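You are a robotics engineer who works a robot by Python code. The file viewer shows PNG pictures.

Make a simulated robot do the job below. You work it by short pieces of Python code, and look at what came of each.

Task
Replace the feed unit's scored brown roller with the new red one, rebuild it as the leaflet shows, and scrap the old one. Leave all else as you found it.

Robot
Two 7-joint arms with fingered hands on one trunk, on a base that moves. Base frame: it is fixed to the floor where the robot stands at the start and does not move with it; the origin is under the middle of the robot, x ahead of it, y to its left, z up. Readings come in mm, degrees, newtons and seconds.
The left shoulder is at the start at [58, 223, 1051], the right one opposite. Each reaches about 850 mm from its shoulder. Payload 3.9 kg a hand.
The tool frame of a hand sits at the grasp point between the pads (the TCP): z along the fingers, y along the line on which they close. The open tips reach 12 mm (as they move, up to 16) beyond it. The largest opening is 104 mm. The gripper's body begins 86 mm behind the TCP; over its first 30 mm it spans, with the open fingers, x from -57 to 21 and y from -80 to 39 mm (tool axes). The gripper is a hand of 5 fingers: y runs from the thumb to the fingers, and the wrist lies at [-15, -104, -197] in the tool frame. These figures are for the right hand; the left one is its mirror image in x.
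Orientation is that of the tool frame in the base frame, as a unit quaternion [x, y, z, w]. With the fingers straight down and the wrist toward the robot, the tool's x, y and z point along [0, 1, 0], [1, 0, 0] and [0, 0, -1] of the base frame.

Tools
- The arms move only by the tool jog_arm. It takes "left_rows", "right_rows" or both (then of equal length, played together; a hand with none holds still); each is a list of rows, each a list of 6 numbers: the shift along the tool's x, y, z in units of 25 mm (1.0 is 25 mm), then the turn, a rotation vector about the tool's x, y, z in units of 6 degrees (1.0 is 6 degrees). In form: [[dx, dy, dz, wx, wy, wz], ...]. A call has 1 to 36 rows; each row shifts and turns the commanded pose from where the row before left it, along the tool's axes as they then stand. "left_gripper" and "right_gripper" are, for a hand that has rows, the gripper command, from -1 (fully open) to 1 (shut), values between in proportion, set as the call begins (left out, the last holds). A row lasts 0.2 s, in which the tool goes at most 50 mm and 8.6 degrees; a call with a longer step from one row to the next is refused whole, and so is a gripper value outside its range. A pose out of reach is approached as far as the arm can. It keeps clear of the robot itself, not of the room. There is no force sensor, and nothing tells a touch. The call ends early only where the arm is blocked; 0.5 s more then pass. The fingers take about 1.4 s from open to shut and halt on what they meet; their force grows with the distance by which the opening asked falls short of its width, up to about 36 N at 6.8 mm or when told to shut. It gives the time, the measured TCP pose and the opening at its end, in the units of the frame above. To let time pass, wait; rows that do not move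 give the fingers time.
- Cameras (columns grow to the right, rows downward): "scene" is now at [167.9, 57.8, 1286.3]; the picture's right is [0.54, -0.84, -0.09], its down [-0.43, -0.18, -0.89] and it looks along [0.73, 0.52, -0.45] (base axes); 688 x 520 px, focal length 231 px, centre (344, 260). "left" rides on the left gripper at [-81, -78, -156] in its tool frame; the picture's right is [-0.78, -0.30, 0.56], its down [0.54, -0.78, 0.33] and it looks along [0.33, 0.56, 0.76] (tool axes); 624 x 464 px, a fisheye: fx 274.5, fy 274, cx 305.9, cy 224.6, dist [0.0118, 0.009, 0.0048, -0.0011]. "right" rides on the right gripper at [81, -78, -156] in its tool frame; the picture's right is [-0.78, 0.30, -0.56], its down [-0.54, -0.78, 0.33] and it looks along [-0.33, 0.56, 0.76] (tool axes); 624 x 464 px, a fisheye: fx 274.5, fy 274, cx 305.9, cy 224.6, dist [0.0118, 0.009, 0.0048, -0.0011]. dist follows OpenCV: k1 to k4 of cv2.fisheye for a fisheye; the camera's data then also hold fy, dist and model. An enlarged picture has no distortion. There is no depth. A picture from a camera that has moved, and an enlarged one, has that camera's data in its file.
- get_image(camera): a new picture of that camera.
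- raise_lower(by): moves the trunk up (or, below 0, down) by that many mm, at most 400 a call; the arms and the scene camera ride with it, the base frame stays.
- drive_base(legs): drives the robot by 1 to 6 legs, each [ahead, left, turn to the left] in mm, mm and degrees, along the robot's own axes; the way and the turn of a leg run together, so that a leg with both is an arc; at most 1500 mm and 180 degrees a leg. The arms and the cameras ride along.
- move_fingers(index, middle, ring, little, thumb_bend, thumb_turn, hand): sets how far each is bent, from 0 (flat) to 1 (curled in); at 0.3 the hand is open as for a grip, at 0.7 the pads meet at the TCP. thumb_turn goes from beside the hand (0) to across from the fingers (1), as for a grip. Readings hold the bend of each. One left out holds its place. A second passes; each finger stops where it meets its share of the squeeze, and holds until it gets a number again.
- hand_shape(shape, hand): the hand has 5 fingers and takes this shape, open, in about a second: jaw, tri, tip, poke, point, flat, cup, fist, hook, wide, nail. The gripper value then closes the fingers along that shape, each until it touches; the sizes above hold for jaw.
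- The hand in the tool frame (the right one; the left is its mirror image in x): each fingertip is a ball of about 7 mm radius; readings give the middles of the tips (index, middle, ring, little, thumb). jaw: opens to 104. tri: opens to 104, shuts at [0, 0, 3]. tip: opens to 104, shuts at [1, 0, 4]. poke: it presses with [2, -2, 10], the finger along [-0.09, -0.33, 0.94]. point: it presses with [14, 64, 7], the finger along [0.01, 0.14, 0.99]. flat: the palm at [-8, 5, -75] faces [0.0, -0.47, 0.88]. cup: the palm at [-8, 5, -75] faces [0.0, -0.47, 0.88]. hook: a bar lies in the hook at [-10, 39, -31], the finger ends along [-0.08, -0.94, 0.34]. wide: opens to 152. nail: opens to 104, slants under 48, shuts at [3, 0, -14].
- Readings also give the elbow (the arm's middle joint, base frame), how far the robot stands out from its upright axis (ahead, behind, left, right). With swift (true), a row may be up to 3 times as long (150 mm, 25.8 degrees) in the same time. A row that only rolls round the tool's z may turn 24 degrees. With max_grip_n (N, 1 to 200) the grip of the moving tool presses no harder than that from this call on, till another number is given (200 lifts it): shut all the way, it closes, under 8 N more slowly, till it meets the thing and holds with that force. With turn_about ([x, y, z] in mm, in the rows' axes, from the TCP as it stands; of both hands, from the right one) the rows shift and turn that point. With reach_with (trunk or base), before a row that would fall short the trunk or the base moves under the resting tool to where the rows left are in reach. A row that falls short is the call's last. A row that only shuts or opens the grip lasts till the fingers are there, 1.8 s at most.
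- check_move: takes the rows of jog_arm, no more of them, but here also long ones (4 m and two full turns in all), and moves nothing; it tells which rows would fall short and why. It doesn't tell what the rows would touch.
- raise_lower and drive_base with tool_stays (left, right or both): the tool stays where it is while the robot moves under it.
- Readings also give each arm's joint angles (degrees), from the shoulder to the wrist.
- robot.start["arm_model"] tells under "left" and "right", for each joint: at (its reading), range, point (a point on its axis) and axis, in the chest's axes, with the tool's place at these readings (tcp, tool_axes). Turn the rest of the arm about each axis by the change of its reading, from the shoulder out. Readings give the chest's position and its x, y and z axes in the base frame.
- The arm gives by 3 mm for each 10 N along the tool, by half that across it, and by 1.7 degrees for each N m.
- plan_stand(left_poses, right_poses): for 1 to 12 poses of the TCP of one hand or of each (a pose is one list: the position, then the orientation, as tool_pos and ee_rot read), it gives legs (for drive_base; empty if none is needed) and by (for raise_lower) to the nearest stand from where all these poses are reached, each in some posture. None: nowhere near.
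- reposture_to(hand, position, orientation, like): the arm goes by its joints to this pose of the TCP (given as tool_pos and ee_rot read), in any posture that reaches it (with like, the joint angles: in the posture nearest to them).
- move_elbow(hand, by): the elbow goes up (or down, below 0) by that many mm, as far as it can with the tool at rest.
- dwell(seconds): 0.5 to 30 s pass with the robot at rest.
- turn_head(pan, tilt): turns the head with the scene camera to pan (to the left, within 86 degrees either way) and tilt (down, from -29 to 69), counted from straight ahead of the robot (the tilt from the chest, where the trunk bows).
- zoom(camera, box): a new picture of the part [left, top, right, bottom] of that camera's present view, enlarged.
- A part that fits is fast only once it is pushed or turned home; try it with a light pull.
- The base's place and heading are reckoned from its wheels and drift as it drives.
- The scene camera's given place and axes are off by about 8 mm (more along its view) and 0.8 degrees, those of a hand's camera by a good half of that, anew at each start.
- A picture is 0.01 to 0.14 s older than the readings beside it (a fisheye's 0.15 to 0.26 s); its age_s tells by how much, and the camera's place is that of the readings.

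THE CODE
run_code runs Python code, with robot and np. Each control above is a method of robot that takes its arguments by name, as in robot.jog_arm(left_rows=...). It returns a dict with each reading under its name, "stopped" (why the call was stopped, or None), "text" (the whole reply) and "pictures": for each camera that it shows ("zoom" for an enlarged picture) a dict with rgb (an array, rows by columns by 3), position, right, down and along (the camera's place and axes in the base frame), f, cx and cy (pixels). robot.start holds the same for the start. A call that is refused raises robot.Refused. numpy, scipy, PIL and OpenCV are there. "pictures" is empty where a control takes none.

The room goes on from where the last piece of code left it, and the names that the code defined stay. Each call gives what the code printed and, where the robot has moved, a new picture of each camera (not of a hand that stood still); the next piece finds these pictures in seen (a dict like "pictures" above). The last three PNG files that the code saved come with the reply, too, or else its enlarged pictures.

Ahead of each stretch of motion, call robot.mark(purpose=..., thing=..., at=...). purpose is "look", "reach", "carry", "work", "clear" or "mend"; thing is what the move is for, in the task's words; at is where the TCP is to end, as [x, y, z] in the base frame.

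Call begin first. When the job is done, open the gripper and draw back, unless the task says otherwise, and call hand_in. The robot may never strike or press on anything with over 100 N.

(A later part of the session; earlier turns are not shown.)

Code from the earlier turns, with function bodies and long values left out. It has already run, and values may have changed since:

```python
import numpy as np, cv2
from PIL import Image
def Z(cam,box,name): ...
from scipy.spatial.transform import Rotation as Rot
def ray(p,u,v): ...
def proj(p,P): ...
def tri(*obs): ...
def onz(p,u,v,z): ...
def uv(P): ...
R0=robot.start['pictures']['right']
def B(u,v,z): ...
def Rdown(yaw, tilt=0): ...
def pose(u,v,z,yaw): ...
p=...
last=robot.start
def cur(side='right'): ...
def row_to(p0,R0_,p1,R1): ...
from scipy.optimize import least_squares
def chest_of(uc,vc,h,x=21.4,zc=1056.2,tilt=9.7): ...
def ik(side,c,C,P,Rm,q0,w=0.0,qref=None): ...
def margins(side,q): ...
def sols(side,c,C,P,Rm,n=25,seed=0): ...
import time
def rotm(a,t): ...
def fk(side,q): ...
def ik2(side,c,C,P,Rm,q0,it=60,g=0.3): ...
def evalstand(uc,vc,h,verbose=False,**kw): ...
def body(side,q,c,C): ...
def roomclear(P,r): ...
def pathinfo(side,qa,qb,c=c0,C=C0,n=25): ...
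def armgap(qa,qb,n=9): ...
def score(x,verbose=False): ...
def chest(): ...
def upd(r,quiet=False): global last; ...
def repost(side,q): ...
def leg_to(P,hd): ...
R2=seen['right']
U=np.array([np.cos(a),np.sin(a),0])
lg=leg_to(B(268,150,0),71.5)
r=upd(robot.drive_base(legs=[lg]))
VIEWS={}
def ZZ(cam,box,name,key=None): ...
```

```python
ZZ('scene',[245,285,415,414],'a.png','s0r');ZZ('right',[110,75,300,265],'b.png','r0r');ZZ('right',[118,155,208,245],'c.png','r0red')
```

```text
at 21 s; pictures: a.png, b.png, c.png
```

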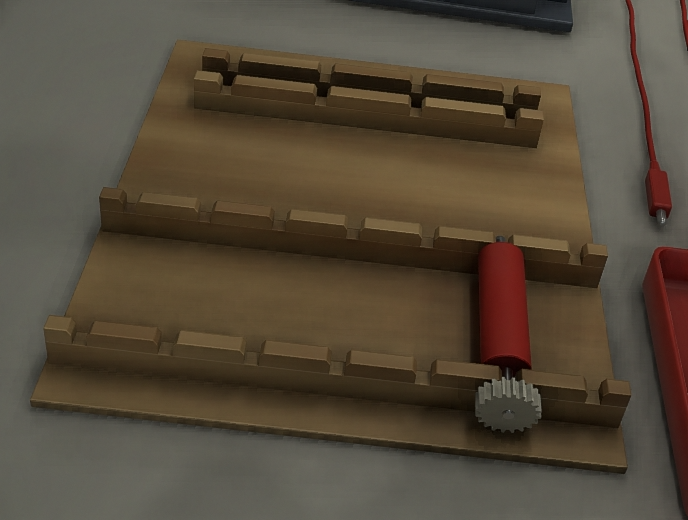

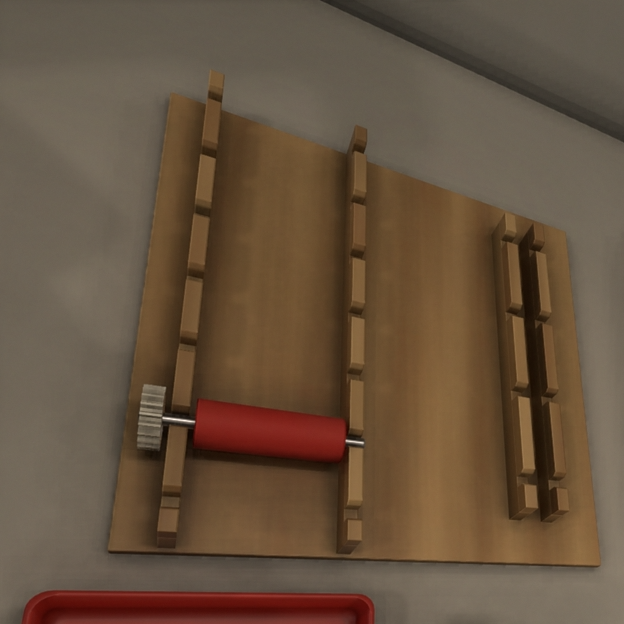

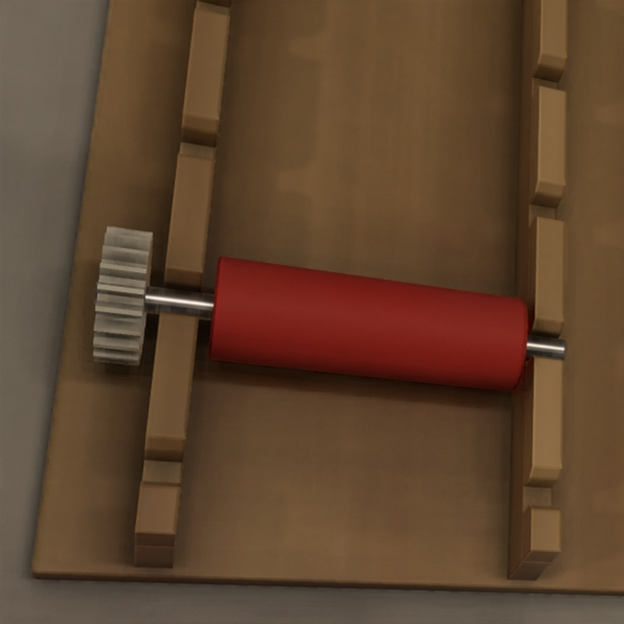

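```python
robot.mark(purpose='reach',thing='white spool',at=list(B(1043,140,950)))
r=upd(robot.hand_shape(shape='tri',hand='right'))
def rd(r=None):
    r=r or last;p,Rm=cur()
    print('t',r['t'],'uvz',uv(p),'gap',r['right_finger_gap'],'q',np.array(r['right_joint angles']).round(),'elbow',uv(np.array(r['right_elbow'])).round())
    print(' bend',r['right_bend'],'tips',r['right_fingertips'])
rd()
s0=VIEWS['s0'];r0a=VIEWS['r0a'];r0b=VIEWS['r0b'];s0r=VIEWS['s0r'];r0r=VIEWS['r0r']
for n,(s_,r_,rv) in dict(nutFL=((78,199),(243,111),r0a),nutBL=((118,135),(383,180),r0a),nutFR=((636,278),(416,416),r0b),ghole=((130,249),(188,178),r0a),pin=((355,245),(288,441),r0a),paxle=((212,203),(281,239),r0a)).items():
    X,e=tri((s0,*s_),(rv,*r_));print(n,uv(X),e)
for n,(s_,r_) in dict(FL=((31,401),(170,94)),FR=((626,466),(108,549)),BR=((569,85),(599,563)),BL=((177,41),(565,231))).items():
    X,e=tri((s0r,*s_),(r0r,*r_));print(n,uv(X),e)
```

```text
t 22.4 uvz [ 791.8   -3.2 1061.4] gap 102.0 q [ 94. 124. -45. 114. 120. -89. -10.] elbow [ 575. -266. 1080.]
 bend [0.31, 0.3, 0.94, 0.92, 0.3, 0.97] tips [[7.9, 58.4, 2.6], [-9.6, 58.8, 4.1], [-25.3, -7.4, -52.8], [-36.4, -8.1, -56.8], [0.0, -58.7, 1.9]]
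nutFL [1015.6  352.1  929.9] [1. 1.]
nutBL [1089.1  348.1  930.2] [0.8 0.8]
nutFR [999.   70.  933.7] [0.9 0.9]
ghole [991.3 320.4 919.5] [0.8 0.8]
pin [1007.5  210.6  927.8] [0.1 0.1]
paxle [1008.7  283.7  941.2] [0.7 0.7]
FL [658.2 333.5 861.6] [1.9 1.9]
FR [658.2  66.6 864.2] [1.4 1.4]
BR [904.   65.8 869.4] [0.4 0.4]
BL [909.4 332.5 862.4] [2.1 2.1]
at 22 s; pictures: scene
```

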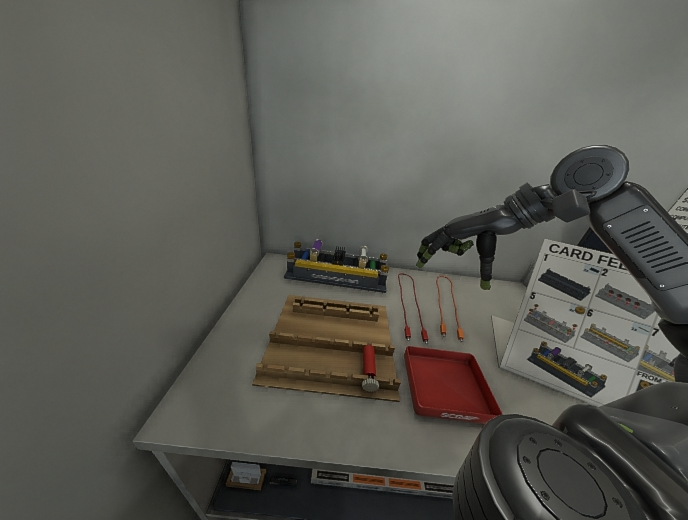

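```python
from scipy.spatial.transform import Slerp
CMD=[None,None]
def resync():
    p,Rm=cur();CMD[0]=p.copy();CMD[1]=Rm.copy()
resync()
def PZ(u,v,z,yaw,Rx=None):
    Rm=Rdown(yaw)
    if Rx is not None:Rm=Rm@Rx
    return (B(u,v,z),Rm)
def mkrows(way,step=35,rstep=7,ease=True,start=None):
    # way: list of (p,R) or (p,R,step)
    p0,R0_=start or (CMD[0],CMD[1]);poses=[];pp,Rp=p0,R0_
    for w in way:
        p1,R1=w[0],w[1];st=w[2] if len(w)>2 else step
        ang=np.degrees(Rot.from_matrix(Rp.T@R1).magnitude());d=np.linalg.norm(p1-pp)
        n=int(max(1,np.ceil(d/st-1e-6),np.ceil(ang/rstep)))
        sl=Slerp([0,1],Rot.from_matrix([Rp,R1]))
        for k in range(1,n+1):
            t=k/n;poses.append((pp+(p1-pp)*t,sl(t).as_matrix()))
        pp,Rp=p1,R1
    rows=[];pp,Rp=p0,R0_
    for p1,R1 in poses:
        rows.append([float(x) for x in row_to(pp,Rp,p1,R1)]);pp,Rp=p1,R1
    return rows,poses
def gv(gap): return float(np.clip(1-2*gap/104,-1,1))
LOG=[]
def go(way,gap=None,g=None,step=35,rstep=7,hold=0,force=None,check=True,quiet=False):
    rows,poses=mkrows(way,step,rstep) if way else ([],[(CMD[0],CMD[1])])
    rows=rows+[[0.]*6]*hold
    if check and way:
        t=robot.check_move(right_rows=rows)['text']
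        if not t.startswith('every row'): print('CHECK:',t.split('right fingertips')[0]);return None
    kw={}
    if gap is not None:kw['right_gripper']=gv(gap)
    if g is not None:kw['right_gripper']=g
    if force is not None:kw['max_grip_n']=force
    r=upd(robot.jog_arm(right_rows=rows,**kw))
    CMD[0],CMD[1]=poses[-1][0].copy(),poses[-1][1].copy()
    p,Rm=cur();e=uv(p)-uv(CMD[0]);er=np.degrees(Rot.from_matrix(Rm@CMD[1].T).as_rotvec())
    LOG.append((r['t'],CMD[0].copy(),CMD[1].copy(),p,Rm,r['right_finger_gap']))
    if not quiet:
        rd();print(' err uvz',np.round(e,2).tolist(),'rot(u,v,z)',np.round(uv(er),2).tolist())
    if r['stopped']:print(r['text'])
    return r
ZZ('right',[230,170,400,390],'a.png','r0tips')
r=go([PZ(905,95,1040,80)],gap=45)
```

```text
t 23.9 uvz [ 907.5   95.8 1039.9] gap 40.4 q [ 85.  94. -41.  91. 111. -92. -27.] elbow [ 721. -174. 1066.]
 bend [0.55, 0.55, 0.95, 0.96, 0.55, 1.0] tips [[9.1, 26.4, 3.7], [-8.7, 26.8, 2.6], [-24.7, -7.8, -56.4], [-35.8, -8.3, -61.8], [0.1, -25.3, 2.9]]
 err uvz [2.53, 0.8, -0.1] rot(u,v,z) [-0.01, 0.36, -0.01]
at 24 s; pictures: scene, right, a.png
```

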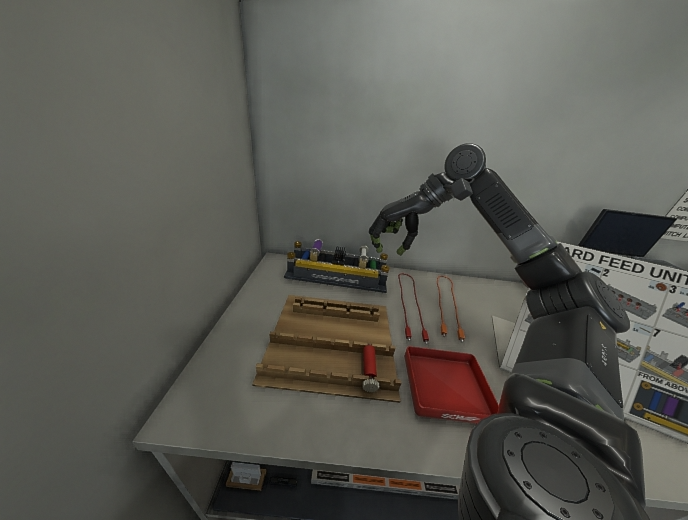

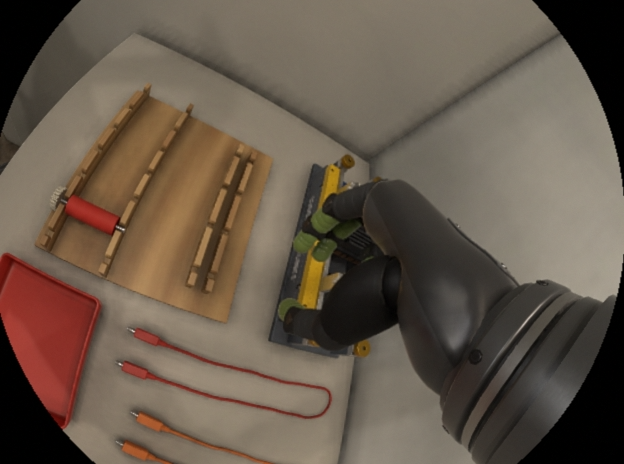

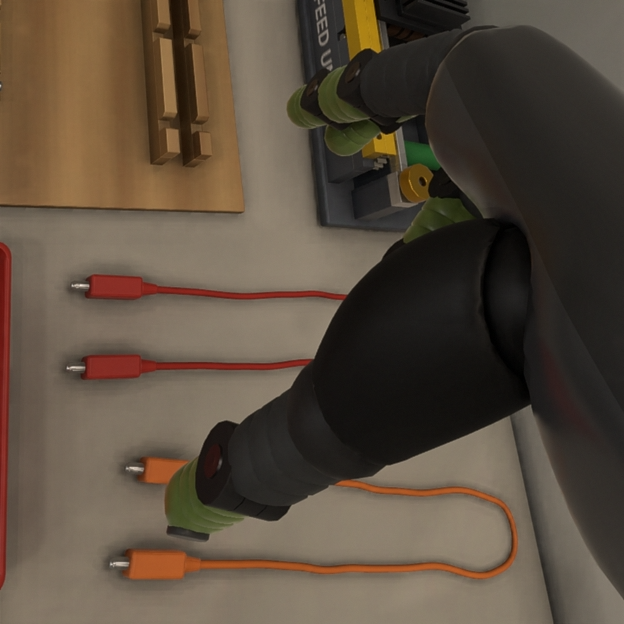

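```python
ZZ('right',[265,255,385,375],'a.png','r1a');ZZ('right',[290,140,394,244],'b.png','r1b');ZZ('right',[20,75,285,340],'c.png','r1r')
```

```text
at 24 s; pictures: a.png, b.png, c.png
```

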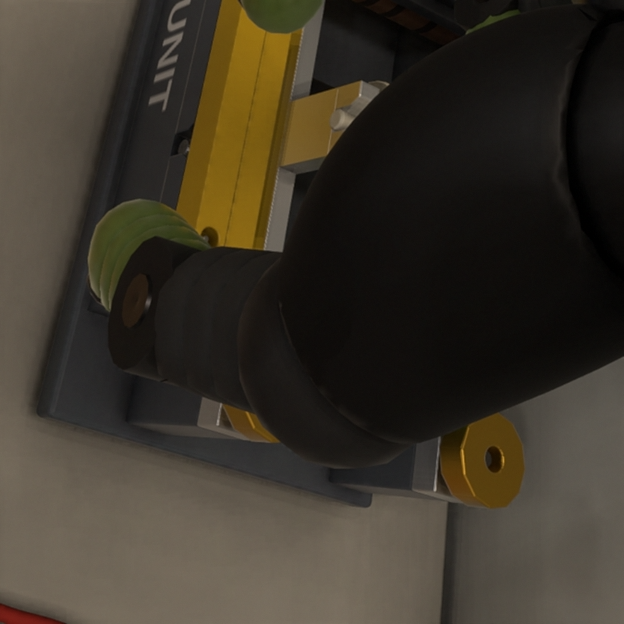

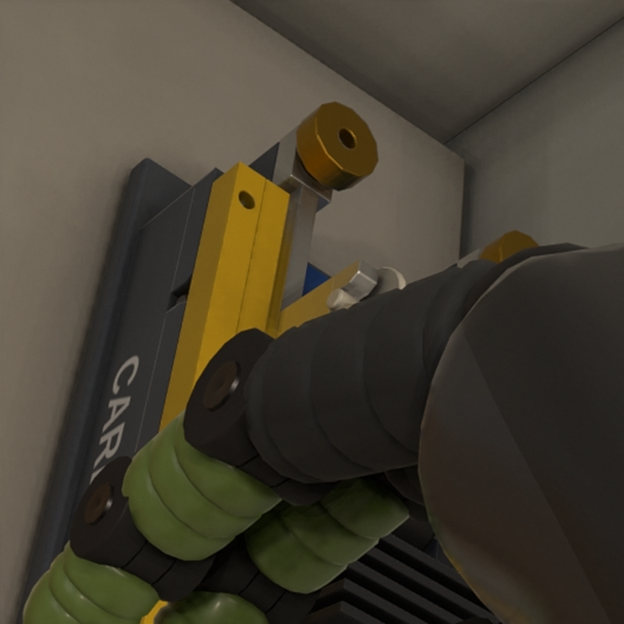

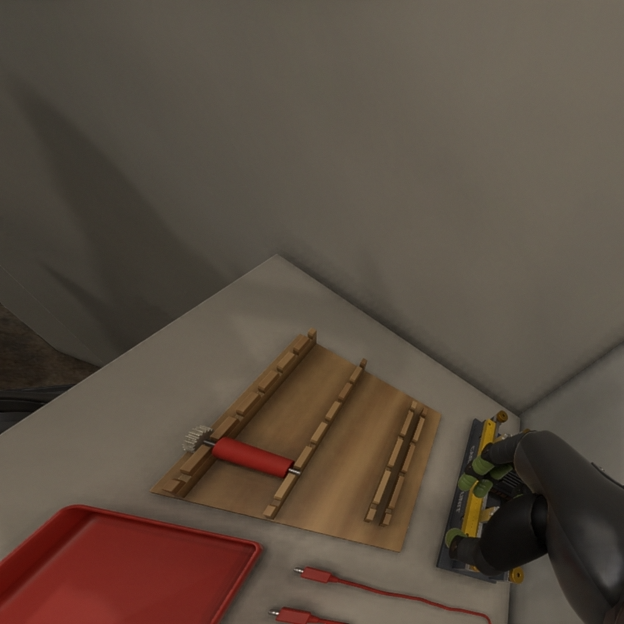

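```python
import os,pickle
SN={}
def grab(cam,x0,y0,x1,y1):
    w,h=(100,100) if cam!='scene' else (114,86);T=[]
    nx=max(1,int(np.ceil((x1-x0-8)/(w-10))));ny=max(1,int(np.ceil((y1-y0-8)/(h-10))))
    for xx in np.linspace(x0,max(x0,x1-w),nx):
        for yy in np.linspace(y0,max(y0,y1-h),ny):
            T.append(dict(robot.zoom(camera=cam,box=[int(xx),int(yy),int(xx)+w,int(yy)+h])['pictures']['zoom']))
    return T
def snap(key,rbox=(200,130,400,390),sbox=(255,215,420,330)):
    p,Rm=cur();d=dict(tool=(p,Rm),tips=np.array(last['right_fingertips']),gap=last['right_finger_gap'])
    for cam,box in (('right',rbox),('scene',sbox)):
        full=dict(robot.get_image(camera=cam)['pictures'][cam])
        d[cam]=dict(full=full,tiles=grab(cam,*box) if box else [],pos=np.array(full['position']),F=Rm if cam=='right' else np.stack([full['right'],full['down'],full['along']],1))
    SN[key]=d
CAL={'right':np.zeros(6),'scene':np.zeros(6)};VN={}
def corr(key,cam,cal=None,vn=None):
    s=SN[key][cam];c=(cal or CAL)[cam];F=s['F']
    Rc=F@Rot.from_rotvec(np.radians(c[3:])).as_matrix()@F.T;o=s['pos']+F@c[:3]
    n=(VN if vn is None else vn).get((key,cam))
    if n is not None:
        piv=SN[key]['tool'][0] if cam=='right' else s['pos']
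        Rn=Rot.from_rotvec(np.radians(n[3:])).as_matrix();o=piv+Rn@(o-piv)+n[:3];Rc=Rn@Rc
    return o,Rc
def virt(key,cam,P,half,size=500,up=None,gain=1.0):
    # pinhole view toward base point P, half width in mm at P
    s=SN[key][cam];o,Rc=corr(key,cam);al=P-o;D=np.linalg.norm(al);al/=D
    up=np.array([0,0,1.])+0.3*U if up is None else up
    rt=np.cross(al,up);rt/=np.linalg.norm(rt);dn=np.cross(al,rt)
    W,H=(size,size) if np.isscalar(size) else size
    f=W/2*D/half;xs,ys=np.meshgrid(np.arange(W)-W/2,np.arange(H)-H/2)
    d=(rt*xs[...,None]/f+dn*ys[...,None]/f+al).reshape(-1,3)@Rc
    pts=s['pos']+d*100
    def samp(t):
        q=proj(t,pts).reshape(H,W,2).astype(np.float32);ok=(d@t['along']).reshape(H,W)>0.05
        h,w=t['rgb'].shape[:2];m=np.minimum(np.minimum(q[...,0],w-1-q[...,0]),np.minimum(q[...,1],h-1-q[...,1]))
        return q,np.where(ok,m,-1)
    q,m=samp(s['full']);img=cv2.remap(s['full']['rgb'],q[...,0]-.5,q[...,1]-.5,cv2.INTER_CUBIC);best=np.zeros((H,W))
    for t in s['tiles']:
        q,m=samp(t);k=m>np.maximum(best,2)
        if k.any():
            im=cv2.remap(t['rgb'],q[...,0]-.5,q[...,1]-.5,cv2.INTER_CUBIC);img[k]=im[k];best[k]=m[k]
    img=(255*np.clip(gain*(img/255.)**0.75,0,1)).astype(np.uint8)
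    return dict(rgb=img,position=o,right=rt,down=dn,along=al,f=f,cx=W/2,cy=H/2,key=key,cam=cam,Rc=Rc)
OBS=[];PT={}
def ob(name,v,x,y):
    o,d=ray(v,x,y);d=v['Rc'].T@d if 'Rc' in v else d
    global OBS
    OBS=[t for t in OBS if t[:3]!=(name,v['key'],v['cam'])]+[(name,v['key'],v['cam'],d)]
t0=time.time();snap('p1',rbox=(20,75,400,464),sbox=(245,200,460,414));print(time.time()-t0,len(SN['p1']['right']['tiles']))
# the earlier pose, from the zooms kept
def fromviews(key,rk,sk):
    tool=VIEWS[rk[0]]['tool'];d=dict(tool=tool)
    d['right']=dict(full=VIEWS[rk[0]],tiles=[VIEWS[k] for k in rk],pos=np.array(VIEWS[rk[0]]['position']),F=tool[1])
    f=VIEWS[sk[0]];d['scene']=dict(full=f,tiles=[VIEWS[k] for k in sk],pos=np.array(f['position']),F=np.stack([f['right'],f['down'],f['along']],1))
    SN[key]=d
fromviews('p0',['r0r','r0a','r0b','r0red'],['s0r','s0'])
print(VIEWS['r0tips']['position'],VIEWS['r0a']['position'],VIEWS['s0']['position'],SN['p1']['scene']['pos'])
for k,v in VIEWS.items(): print(k,v['f'],v['cx'],v['cy'],v['rgb'].shape)
def save(imgs,name,cols=None):
    imgs=[i['rgb'] if isinstance(i,dict) else i for i in imgs];cols=cols or len(imgs)
    h=max(i.shape[0] for i in imgs);w=max(i.shape[1] for i in imgs);rows=-(-len(imgs)//cols)
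    M=np.zeros((rows*h,cols*w,3),np.uint8)
    for k,i in enumerate(imgs):M[k//cols*h:k//cols*h+i.shape[0],k%cols*w:k%cols*w+i.shape[1]]=i
    Image.fromarray(M).save(name)
v1=virt('p1','scene',B(1040,210,915),175,(1200,700));save([v1],'a.png')
```

```text
60.73216652870178 25
[ 644.2  229.9 1217. ] [ 645.9  230.8 1216.6] [ 311.1  350.8 1279.4] [ 310.9  351.  1279.4]
s0 1364.0 391.3 236.4 (520, 688, 3)
r0a 1414.1 69.5 751.5 (624, 624, 3)
r0b 1825.4 40.4 309.3 (624, 624, 3)
s0r 930.5 400.4 -100.8 (520, 688, 3)
r0r 659.1 638.0 497.3 (624, 624, 3)
r0red 1370.0 1134.2 461.9 (624, 624, 3)
r0tips 674.1 283.6 141.3 (624, 624, 3)
r1a 1210.5 213.4 -135.0 (624, 624, 3)
r1b 1547.5 93.1 510.4 (624, 624, 3)
r1r 218.2 467.8 467.8 (624, 624, 3)
at 24 s; pictures: a.png
```

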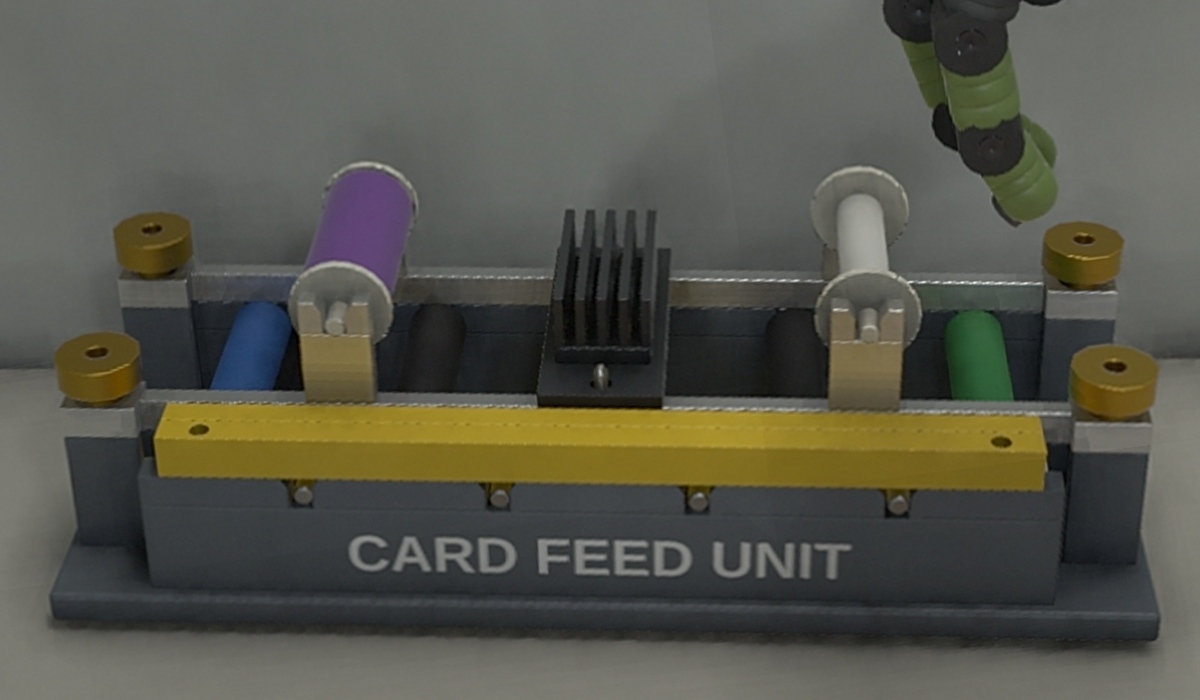

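```python
PT.update(nutFL=B(1010,351,931),nutBL=B(1085,348,931),nutFR=B(1003,70,932),nutBR=B(1079,68,932),ghL=B(991,320.4,919.5),ghR=B(988,98,921),pinF=B(1007.5,210.6,927.8),
 rFL=B(658,333.5,865),rFR=B(658,66.6,865),rBR=B(904,65.8,867),rBL=B(907,332.5,865))
TL={}
def tiles(items,name,half=14,size=200,cols=6):
    ims=[];TL[name]=[]
    for k,(n,key,cam) in enumerate(items):
        v=virt(key,cam,PT[n],half,size);im=v['rgb'].copy()
        c=size//2
        for a_,b_ in (((c-12,c),(c-6,c)),((c+6,c),(c+12,c)),((c,c-12),(c,c-6)),((c,c+6),(c,c+12))):cv2.line(im,a_,b_,(0,255,255),1)
        cv2.putText(im,f'{k} {n} {key}{cam[0]}',(2,12),0,0.42,(255,255,0),1);cv2.rectangle(im,(0,0),(size-1,size-1),(255,255,255),1)
        ims.append(im);TL[name].append((n,v,size,cols))
    save(ims,name,cols)
def pick(name,xy):
    for (x,y) in xy:
        size,cols=TL[name][0][2:];k=int(y//size)*cols+int(x//size);n,v=TL[name][k][:2];ob(n,v,x%size,y%size)
names=list(PT)
tiles([(n,'p1','scene') for n in names]+[(n,'p0','scene') for n in names],'a.png')
tiles([(n,'p1','right') for n in names]+[(n,'p0','right') for n in names],'b.png')
```

```text
at 24 s; pictures: a.png, b.png
```

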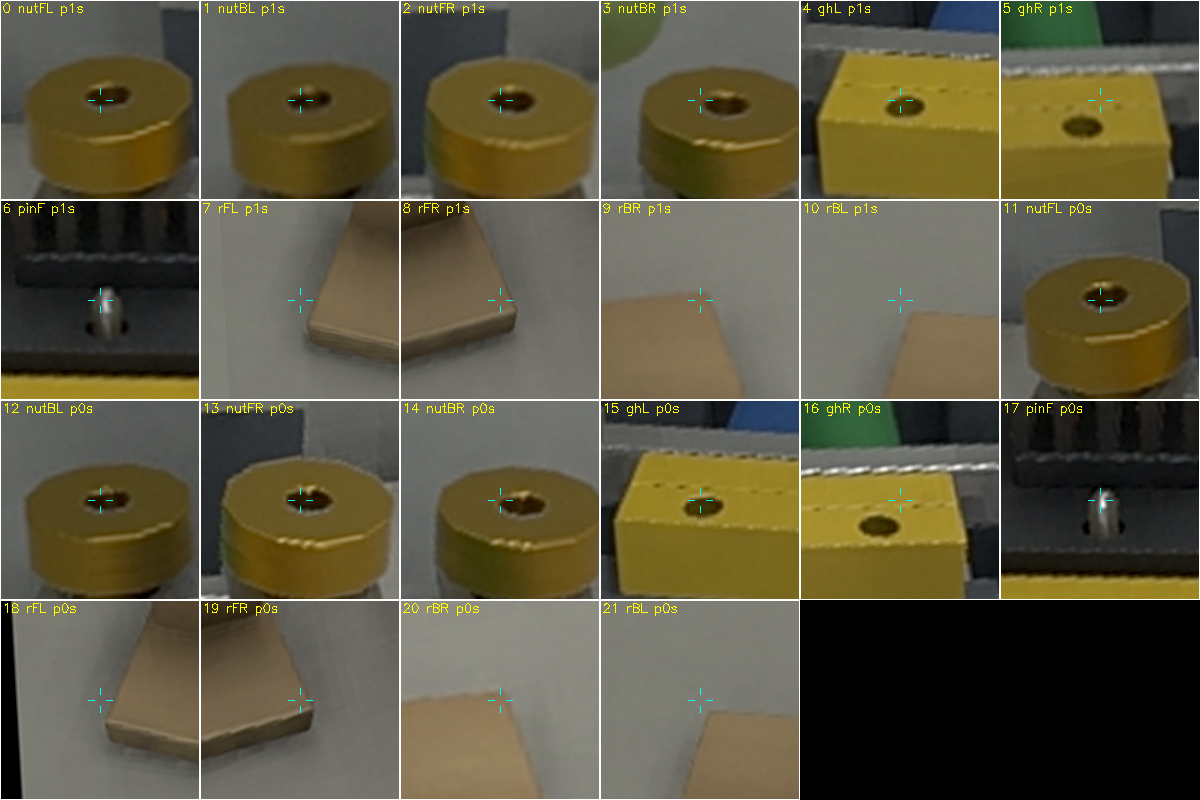

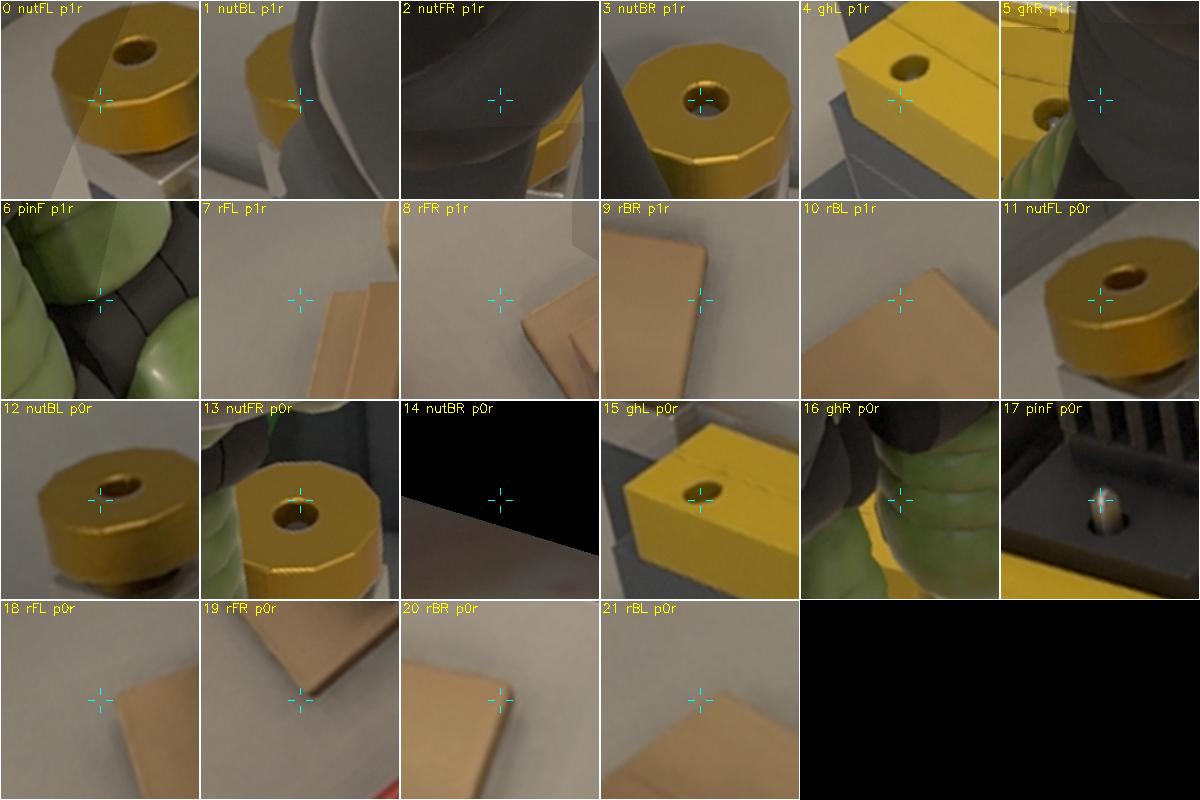

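```python
pick('a.png',[(108,95),(310,97),(513,100),(727,102),(905,105),(1082,126),(107,286),(308,322),(516,309),(710,292),(912,313),(1105,295),(107,498),(309,498),(522,504),(703,505),(879,525),(1104,487),(106,720),(312,708),(506,692),(709,712)])
pick('b.png',[(135,50),(706,99),(909,68),(1052,113),(331,292),(522,321),(706,248),(935,268),(1125,277),(119,486),(296,514),(702,492),(1105,487),(116,697),(308,692),(512,686),(723,690)])
LEVEL=[['nutFL','nutBL','nutFR','nutBR'],['rFL','rFR','rBR','rBL'],['ghL','ghR']]
TOOLOBS=[]  # (key,cam,dir,tool point,sigma)
EXTRA=[]
def BA(verbose=True,sp=0.6,sr=0.12):
    names=sorted({o[0] for o in OBS});vk=sorted({(o[1],o[2]) for o in OBS}|{(o[0],o[1]) for o in TOOLOBS})
    x0=np.r_[CAL['right'],CAL['scene'],np.concatenate([PT[n] for n in names]),np.concatenate([VN.get(k,np.zeros(6)) for k in vk])]
    def un(x):
        cal={'right':x[:6],'scene':x[6:12]};P={n:x[12+3*i:15+3*i] for i,n in enumerate(names)};b=12+3*len(names)
        return cal,P,{k:x[b+6*i:b+6*i+6] for i,k in enumerate(vk)}
    def f(x,det=False):
        cal,P,vn=un(x);cc={k:corr(*k,cal,vn) for k in vk};res=[];dt=[]
        for n,key,cam,d in OBS:
            o,Rc=cc[(key,cam)];w=P[n]-o;e=np.cross(Rc@d,w);res.append(e/(0.12+0.00035*np.linalg.norm(w)));dt.append((n,key,cam,np.linalg.norm(e)))
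        for key,cam,d,tp,sg in TOOLOBS:
            o,Rc=cc[(key,cam)];p,Rm=SN[key]['tool'];X=p+Rm@tp;n=vn.get((key,'right'))
            if n is not None:X=p+Rot.from_rotvec(np.radians(n[3:])).apply(Rm@tp)+n[:3]
            e=np.cross(Rc@d,X-o);res.append(e/sg);dt.append(('tool',key,cam,np.linalg.norm(e)))
        res+= [cal['right'][:3]/3,cal['right'][3:]/0.35,cal['scene'][:3]/np.array([5,5,8]),cal['scene'][3:]/0.6]
        for k in vk:res+=[vn[k][:3]/sp,vn[k][3:]/sr]
        for g in LEVEL:
            g=[n for n in g if n in P]
            if len(g)>1:zz=np.array([P[n][2] for n in g]);res.append((zz-zz.mean())/0.15)
        for fn in EXTRA:res.append(np.atleast_1d(fn(P)))
        for n in names:res.append((P[n]-PT[n])/300)
        return dt if det else np.concatenate(res)
    s=least_squares(f,x0,loss='soft_l1',f_scale=2)
    cal,P,vn=un(s.x);CAL.update({k:v.copy() for k,v in cal.items()});PT.update({k:v.copy() for k,v in P.items()});VN.update({k:v.copy() for k,v in vn.items()})
    cov=np.linalg.pinv(s.jac.T@s.jac);sd=np.sqrt(np.diag(cov))
    if verbose:
        print('cost',round(s.cost,1),'right',np.round(CAL['right'],2).tolist(),'sd',np.round(sd[:6],2).tolist());print('scene',np.round(CAL['scene'],2).tolist())
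        for i,n in enumerate(names):print(' ',n,uv(PT[n]),sd[12+3*i:15+3*i])
        print('worst',[(a,b,c[0],round(float(d),2)) for a,b,c,d in sorted(f(s.x,True),key=lambda t:-t[3])[:6]])
BA()
for k,v in VN.items():print(k,np.round(v,2).tolist())
def toolpt(key,tp):
    p,Rm=SN[key]['tool'];n=VN.get((key,'right'))
    if n is None:return p+Rm@tp
    return p+Rot.from_rotvec(np.radians(n[3:])).apply(Rm@tp)+n[:3]
def circ(v,P,r,col=(0,255,255)):
    c=proj(v,P)[0];rp=v['f']*r/((P-v['position'])@v['along'])
    cv2.circle(v['rgb'],(int(c[0]*8),int(c[1]*8)),int(rp*8),col,1,cv2.LINE_AA,3)
def showtips(key,cams=('right','scene'),half=55,size=600):
    out=[]
    for cam in cams:
        v=virt(key,cam,toolpt(key,np.zeros(3)),half,size)
        for i in (0,1,4):circ(v,toolpt(key,SN[key]['tips'][i]),7)
        out.append(v)
    return out
vt=showtips('p1');save(vt,'a.png')
```

```text
cost 8.5 right [0.15, 1.46, 0.25, 0.16, -0.19, 0.12] sd [2.68, 2.61, 2.67, 0.12, 0.14, 0.27]
scene [1.51, -1.17, 2.56, -0.0, -0.39, 0.75]
  ghL [997.6 324.2 917.3] [3.7 3.5 3.9]
  ghR [986.8 104.8 917.3] [4.1 2.8 3.9]
  nutBL [1096.5  351.9  928.2] [4.4 4.1 3.8]
  nutBR [1082.7   67.4  928.2] [5.  3.1 3.8]
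  nutFL [1022.1  355.7  928.2] [3.8 3.8 3.8]
  nutFR [1007.5   71.3  928.2] [4.4 2.9 3.8]
  pinF [1015.2  213.2  926.4] [4.  3.1 3.9]
  rBL [916.5 337.3 858.7] [3.1 3.3 4.3]
  rBR [914.5  66.8 858.7] [3.7 2.6 4.3]
  rFL [662.2 338.4 858.7] [2.2 2.5 4.3]
  rFR [660.9  68.5 858.7] [2.2 2.3 4.3]
worst [('nutBR', 'p0', 's', 0.29), ('rBL', 'p0', 'r', 0.25), ('nutFR', 'p0', 's', 0.24), ('pinF', 'p1', 's', 0.21), ('nutFL', 'p0', 's', 0.2), ('nutBL', 'p1', 's', 0.2)]
('p0', 'right') [0.11, -0.03, 1.02, 0.08, -0.11, 0.01]
('p0', 'scene') [-0.13, -0.15, 0.05, 0.01, -0.0, -0.01]
('p1', 'right') [-0.14, 0.04, -1.04, -0.14, 0.04, -0.03]
('p1', 'scene') [0.15, 0.14, -0.04, 0.02, 0.01, 0.01]
at 24 s; pictures: a.png
```

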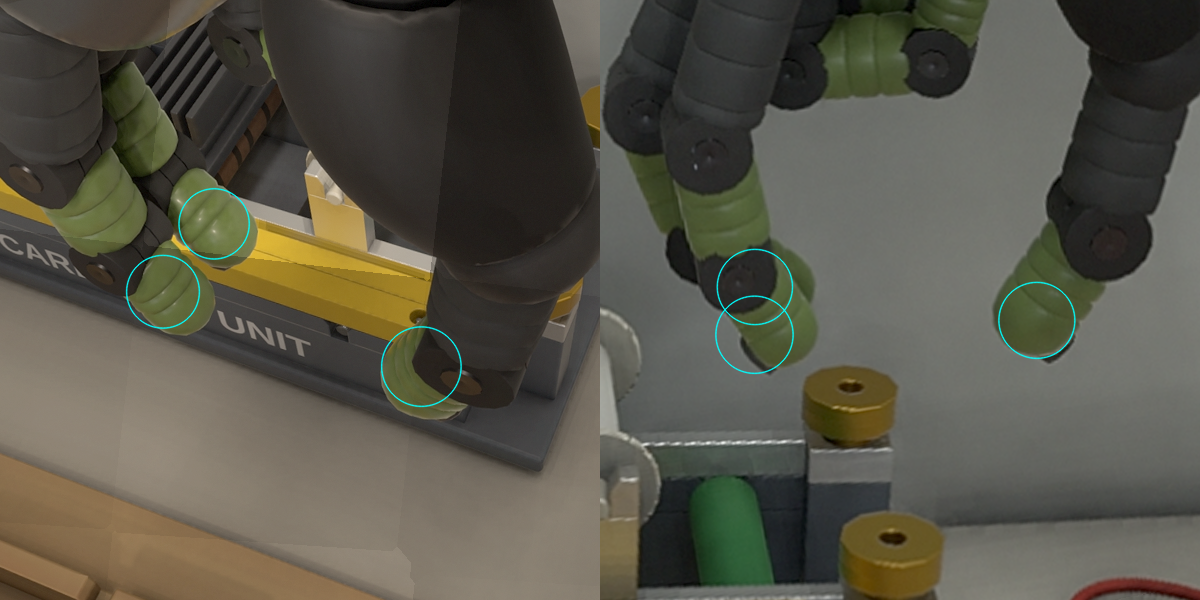

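```python
r=robot.get_image(camera='right');print(r.keys(),r['text']);print({k:v for k,v in r['pictures']['right'].items() if k!='rgb'})
print({k:v for k,v in last['pictures']['right'].items() if k!='rgb'})
print(robot.check_move(right_rows=[[0,0,0,0,0,0]])['text'])
p,Rm=cur();print((Rm@np.array(last['right_fingertips']).T).T+p)
print(Rm.T@(last['pictures']['right']['position']-p),Rm.T@(r['pictures']['right']['position']-p))
```

```text
dict_keys(['stopped', 'text', 'taken', 'pictures']) taken
{'position': array([ 739.6,  339.4, 1196.6]), 'right': array([0.7, 0.5, 0.6]), 'down': array([ 0.7, -0.6, -0.3]), 'along': array([ 0.2,  0.6, -0.8]), 'f': 274.5, 'cx': 305.9, 'cy': 224.6, 'fy': 274.0, 'dist': array([ 0.,  0.,  0., -0.]), 'model': 'fisheye', 'age_s': 0.193}
Traceback (most recent call last):
  File "code36", line 2, in <module>
    print({k:v for k,v in last['pictures']['right'].items() if k!='rgb'})
                          ~~~~~~~~~~~~~~~~^^^^^^^^^
KeyError: 'right'
at 24 s; pictures: none, as the robot has not moved
```

```python
print(robot.check_move(right_rows=[[0,0,0,0,0,0]])['text'])
p,Rm=cur();print((Rm@np.array(last['right_fingertips']).T).T+p)
print(Rm.T@(r['pictures']['right']['position']-p), last['text'])
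def camF(pic):return np.stack([pic['right'],pic['down'],pic['along']],1)
R00=Rot.from_quat(robot.start['right_ee_rot']).as_matrix()
print(np.round(R00.T@(R0['position']-robot.start['right_tool_pos']),2).tolist());print(np.round(R00.T@camF(R0),4).tolist());print(np.round(Rm.T@camF(r['pictures']['right']),4).tolist())
p_,Rm_=VIEWS['r0a']['tool'];print(Rm_.T@(VIEWS['r0a']['position']-p_));p_,Rm_=VIEWS['r0tips']['tool'];print(Rm_.T@(VIEWS['r0tips']['position']-p_))
```

```text
every row is in reach
right fingertips at the last pose, as now bent (base frame): [[787.0, 455.0, 1036.0], [805.0, 459.0, 1037.0], [828.0, 430.0, 1096.0], [839.0, 431.0, 1102.0], [807.0, 407.0, 1038.0]]
[[ 788.8  456.8 1036.2]
 [ 806.1  461.  1037.2]
 [ 829.4  430.8 1096.2]
 [ 840.4  432.7 1101.5]
 [ 808.6  408.3 1037. ]]
[  83.1  -78.1 -156.1] t: 23.9
left_tool_pos: [-54.7, 282.6, 450.8]
left_ee_rot: [-0.336, 0.809, -0.454, 0.161]
left_finger_gap: 103.7
left_shape: jaw
left_bend: [0.3, 0.3, 0.3, 0.3, 0.3, 0.97]
left_fingertips: [[-5.8, 58.2, 2.9], [10.8, 59.2, 2.8], [28.6, 59.9, -0.2], [43.2, 56.6, -18.4], [0.2, -59.3, 2.5]]
left_joint angles: [-48.3, 20.4, 5.7, 102.7, 41.2, -59.9, 49.6]
left_elbow: [-190.4, 162.3, 871.2]
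right_tool_pos: [803.3, 433.0, 1039.9]
right_ee_rot: [-0.107, 0.994, -0.001, -0.003]
right_finger_gap: 40.4
right_shape: tri
right_bend: [0.55, 0.55, 0.95, 0.96, 0.55, 1.0]
right_fingertips: [[9.1, 26.4, 3.7], [-8.7, 26.8, 2.6], [-24.7, -7.8, -56.4], [-35.8, -8.3, -61.8], [0.1, -25.3, 2.9]]
right_joint angles: [85.0, 94.3, -41.0, 90.7, 111.1, -92.3, -26.7]
right_elbow: [732.8, 112.3, 1066.1]
right joints allow a turn about the tool's z of: [80.0, -40.0]
trunk travel left (down, up): [-174.0, 217.0]
robot x, y, heading: [194.7, 236.0, 71.5]
stands out: [442.0, 426.0, 401.0, 631.0]
chest position: [199.2, 253.5, 1055.0]
chest axes: [[0.3112, 0.9357, -0.1663], [-0.9488, 0.3158, 0.0013], [0.0538, 0.1574, 0.9861]]
head pan, tilt: [-46.9, 24.0]
[80.38, -79.37, -155.38]
[[-0.7749, -0.5381, -0.3319], [0.2989, -0.7744, 0.5576], [-0.557, 0.3329, 0.7608]]
[[-0.7752, -0.535, -0.336], [0.2965, -0.7777, 0.5544], [-0.5578, 0.3302, 0.7614]]
[  80.6  -77.8 -154.9]
[  80.3  -78.2 -155.7]
at 24 s; pictures: scene
```

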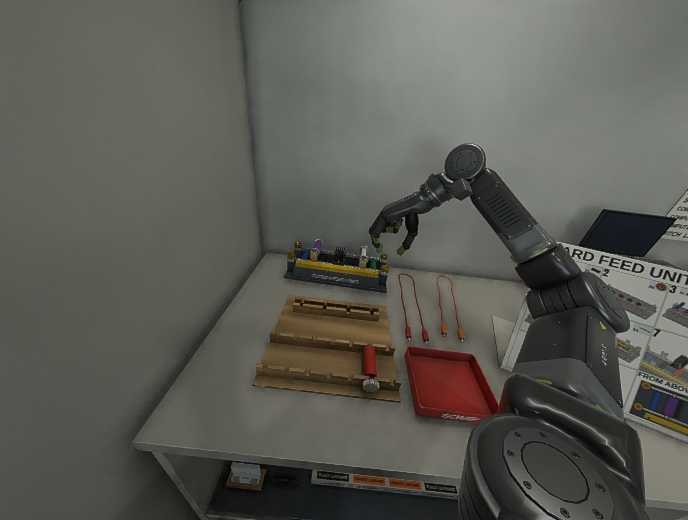

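```python
Ms=[R00.T@camF(R0)]
for k in ('r0a','r0tips'):
    Ms.append(VIEWS[k]['tool'][1].T@camF(VIEWS[k]))
print([np.round(m,3).tolist() for m in Ms])
print(np.round(R2['right'],4),np.round(VIEWS['r0a']['right'],4))
MR=Rot.from_matrix([R00.T@camF(R0),Rot.from_quat([0.079,0.997,0.001,-0.001]).as_matrix().T@camF(R2),np.array([[-.78,.30,-.56],[-.54,-.78,.33],[-.33,.56,.76]]).T]).mean().as_matrix()
MP=np.array([80.7,-78.2,-155.7]);print(np.round(MR,4).tolist())
v=dict(VIEWS['r0tips']);v['rgb']=v['rgb'].copy();p_,Rm_=v['tool']
for t in [[7.9,58.4,2.6],[-9.6,58.8,4.1],[0,-58.7,1.9]]:circ(v,p_+Rm_@np.array(t),7)
p,Rm=cur()
F=camF(SN['p1']['right']['full']);Rt=F@MR.T;pt=SN['p1']['right']['pos']-Rt@MP;print(uv(pt),uv(np.degrees(Rot.from_matrix(Rt@CMD[1].T).as_rotvec())))
save([v,virt('p1','scene',pt+[0,0,60],110,624)],'a.png')
```

```text
[[[-0.775, -0.538, -0.332], [0.299, -0.774, 0.558], [-0.557, 0.333, 0.761]], [[-0.776, -0.535, -0.334], [0.296, -0.777, 0.556], [-0.556, 0.333, 0.761]], [[-0.776, -0.534, -0.335], [0.295, -0.777, 0.556], [-0.558, 0.333, 0.76]]]
[0.8 0.2 0.6] [0.8 0.2 0.6]
[[-0.7747, -0.5377, -0.3327], [0.2987, -0.775, 0.5569], [-0.5573, 0.3321, 0.761]]
[ 905.6   95.7 1040.3] [-0.1  0.3 -0.2]
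at 24 s; pictures: a.png
```

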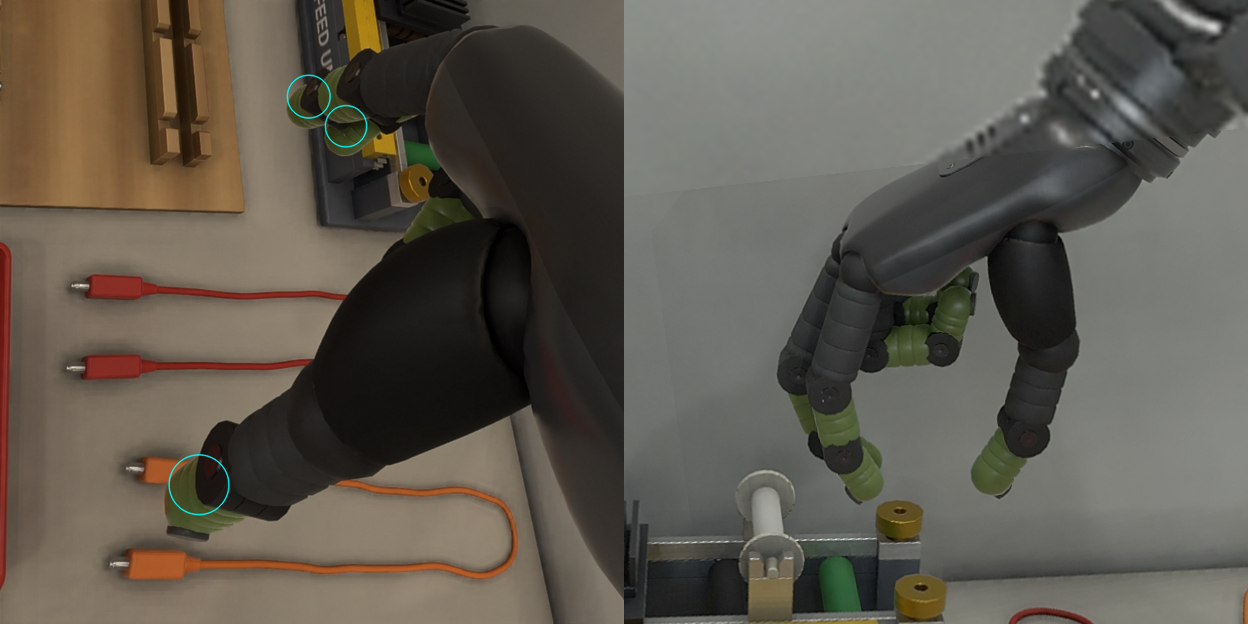

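```python
def toolfromcam(pic):
    Rt=Rot.from_matrix(camF(pic)).as_matrix()@MR.T;return np.array(pic['position'])-Rt@MP,Rt
SN['p1']['tool']=toolfromcam(SN['p1']['right']['full']);SN['p1']['right']['F']=SN['p1']['tool'][1]
def snap(key,rbox=(220,150,400,340),sbox=(280,225,394,311),rP=None,sP=None):
    d=dict(tips=np.array(last['right_fingertips']),gap=last['right_finger_gap'],cmd=(CMD[0].copy(),CMD[1].copy()))
    robot.get_image(camera='scene')
    for cam,box,PP in (('right',rbox,rP),('scene',sbox,sP)):
        full=dict(robot.get_image(camera=cam)['pictures'][cam])
        if cam=='right':d['tool']=toolfromcam(full)
        T=grab(cam,*box) if box else []
        if PP is not None:
            W,H=full['rgb'].shape[1::-1];w,h=(100,100) if cam=='right' else (114,86)
            for P in PP:
                ok=False
                for t in T:
                    q=proj(t,P)[0];hh,ww=t['rgb'].shape[:2]
                    if 90<q[0]<ww-90 and 90<q[1]<hh-90:ok=True
                x,y=proj(full,P)[0]
                if not ok and 0<x<W and 0<y<H:
                    x0=int(np.clip(x-w/2,0,W-w));y0=int(np.clip(y-h/2,0,H-h))
                    T.append(dict(robot.zoom(camera=cam,box=[x0,y0,x0+w,y0+h])['pictures']['zoom']))
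        d[cam]=dict(full=full,tiles=T,pos=np.array(full['position']),F=d['tool'][1] if cam=='right' else camF(full))
    SN[key]=d;pt,Rt=d['tool']
    print(key,'rest pose',uv(pt),'minus aim',np.round(uv(pt-CMD[0]),2).tolist(),np.round(uv(np.degrees(Rot.from_matrix(Rt@CMD[1].T).as_rotvec())),2).tolist())
def mkrows(way,step=35,rstep=7,acc=14,start=None):
    p0,R0_=start or (CMD[0],CMD[1]);segs=[];pp,Rp=p0,R0_
    for w in way:
        p1,R1=w[0],w[1];st=w[2] if len(w)>2 else step
        ang=np.degrees(Rot.from_matrix(Rp.T@R1).magnitude());L_=max(np.linalg.norm(p1-pp),ang*step/rstep,1e-3)
        segs.append((pp,p1,Slerp([0,1],Rot.from_matrix([Rp,R1])),L_,st));pp,Rp=p1,R1
    cum=np.r_[0,np.cumsum([s[3] for s in segs])];s=np.linspace(0,cum[-1],600);ds=s[1]
    idx=np.clip(np.searchsorted(cum,s,side='right')-1,0,len(segs)-1);v=np.array([segs[i][4] for i in idx],float)
    v[0]=min(v[0],4);v[-1]=min(v[-1],2.5)
    for i in range(1,len(s)):v[i]=min(v[i],np.sqrt(v[i-1]**2+2*acc*ds))
    for i in range(len(s)-2,-1,-1):v[i]=min(v[i],np.sqrt(v[i+1]**2+2*acc*0.7*ds))
    t=np.r_[0,np.cumsum(2*ds/(v[1:]+v[:-1]))];n=max(1,int(np.ceil(t[-1]-0.05)))
    poses=[]
    for sk in np.interp(np.arange(1,n+1)*t[-1]/n,t,s):
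        i=min(np.searchsorted(cum,sk,side='right')-1,len(segs)-1);a_,b_,sl,L_,_=segs[i];f=float(np.clip((sk-cum[i])/L_,0,1))
        poses.append((a_+(b_-a_)*f,sl(f).as_matrix()))
    poses[-1]=(way[-1][0],way[-1][1])
    rows=[];pp,Rp=p0,R0_
    for p1,R1 in poses:
        rows.append([float(x) for x in row_to(pp,Rp,p1,R1)]);pp,Rp=p1,R1
    return rows,poses
print(len(mkrows([PZ(1046,140,990,87)])[0]))
r=go([PZ(1046,140,990,87)])
LM=['nutFL','nutBL','nutFR','nutBR','ghL','ghR','pinF','rFL','rFR','rBR','rBL']
snap('p2',rP=[PT[n] for n in LM],sbox=(280,200,394,311),sP=[PT[n] for n in LM])
save(showtips('p2',half=70),'a.png')
tiles([(n,'p2','right') for n in LM]+[(n,'p2','scene') for n in LM],'b.png')
```

```text
7
t 25.7 uvz [1046.2  140.8  988.1] gap 43.7 q [  95.   66.  -41.   45.   89. -101.  -56.] elbow [ 792.  -34. 1055.]
 bend [0.53, 0.53, 0.95, 0.96, 0.54, 1.0] tips [[9.3, 29.3, 3.8], [-9.4, 29.0, 3.6], [-24.8, -6.7, -53.9], [-35.8, -8.3, -61.8], [-0.1, -30.3, 3.2]]
 err uvz [0.15, 0.76, -1.9] rot(u,v,z) [0.03, 0.11, 0.04]
p2 rest pose [1046.6  140.   988.7] minus aim [0.63, -0.03, -1.31] [0.11, 0.11, -0.12]
at 26 s; pictures: scene, right, a.png, b.png
```

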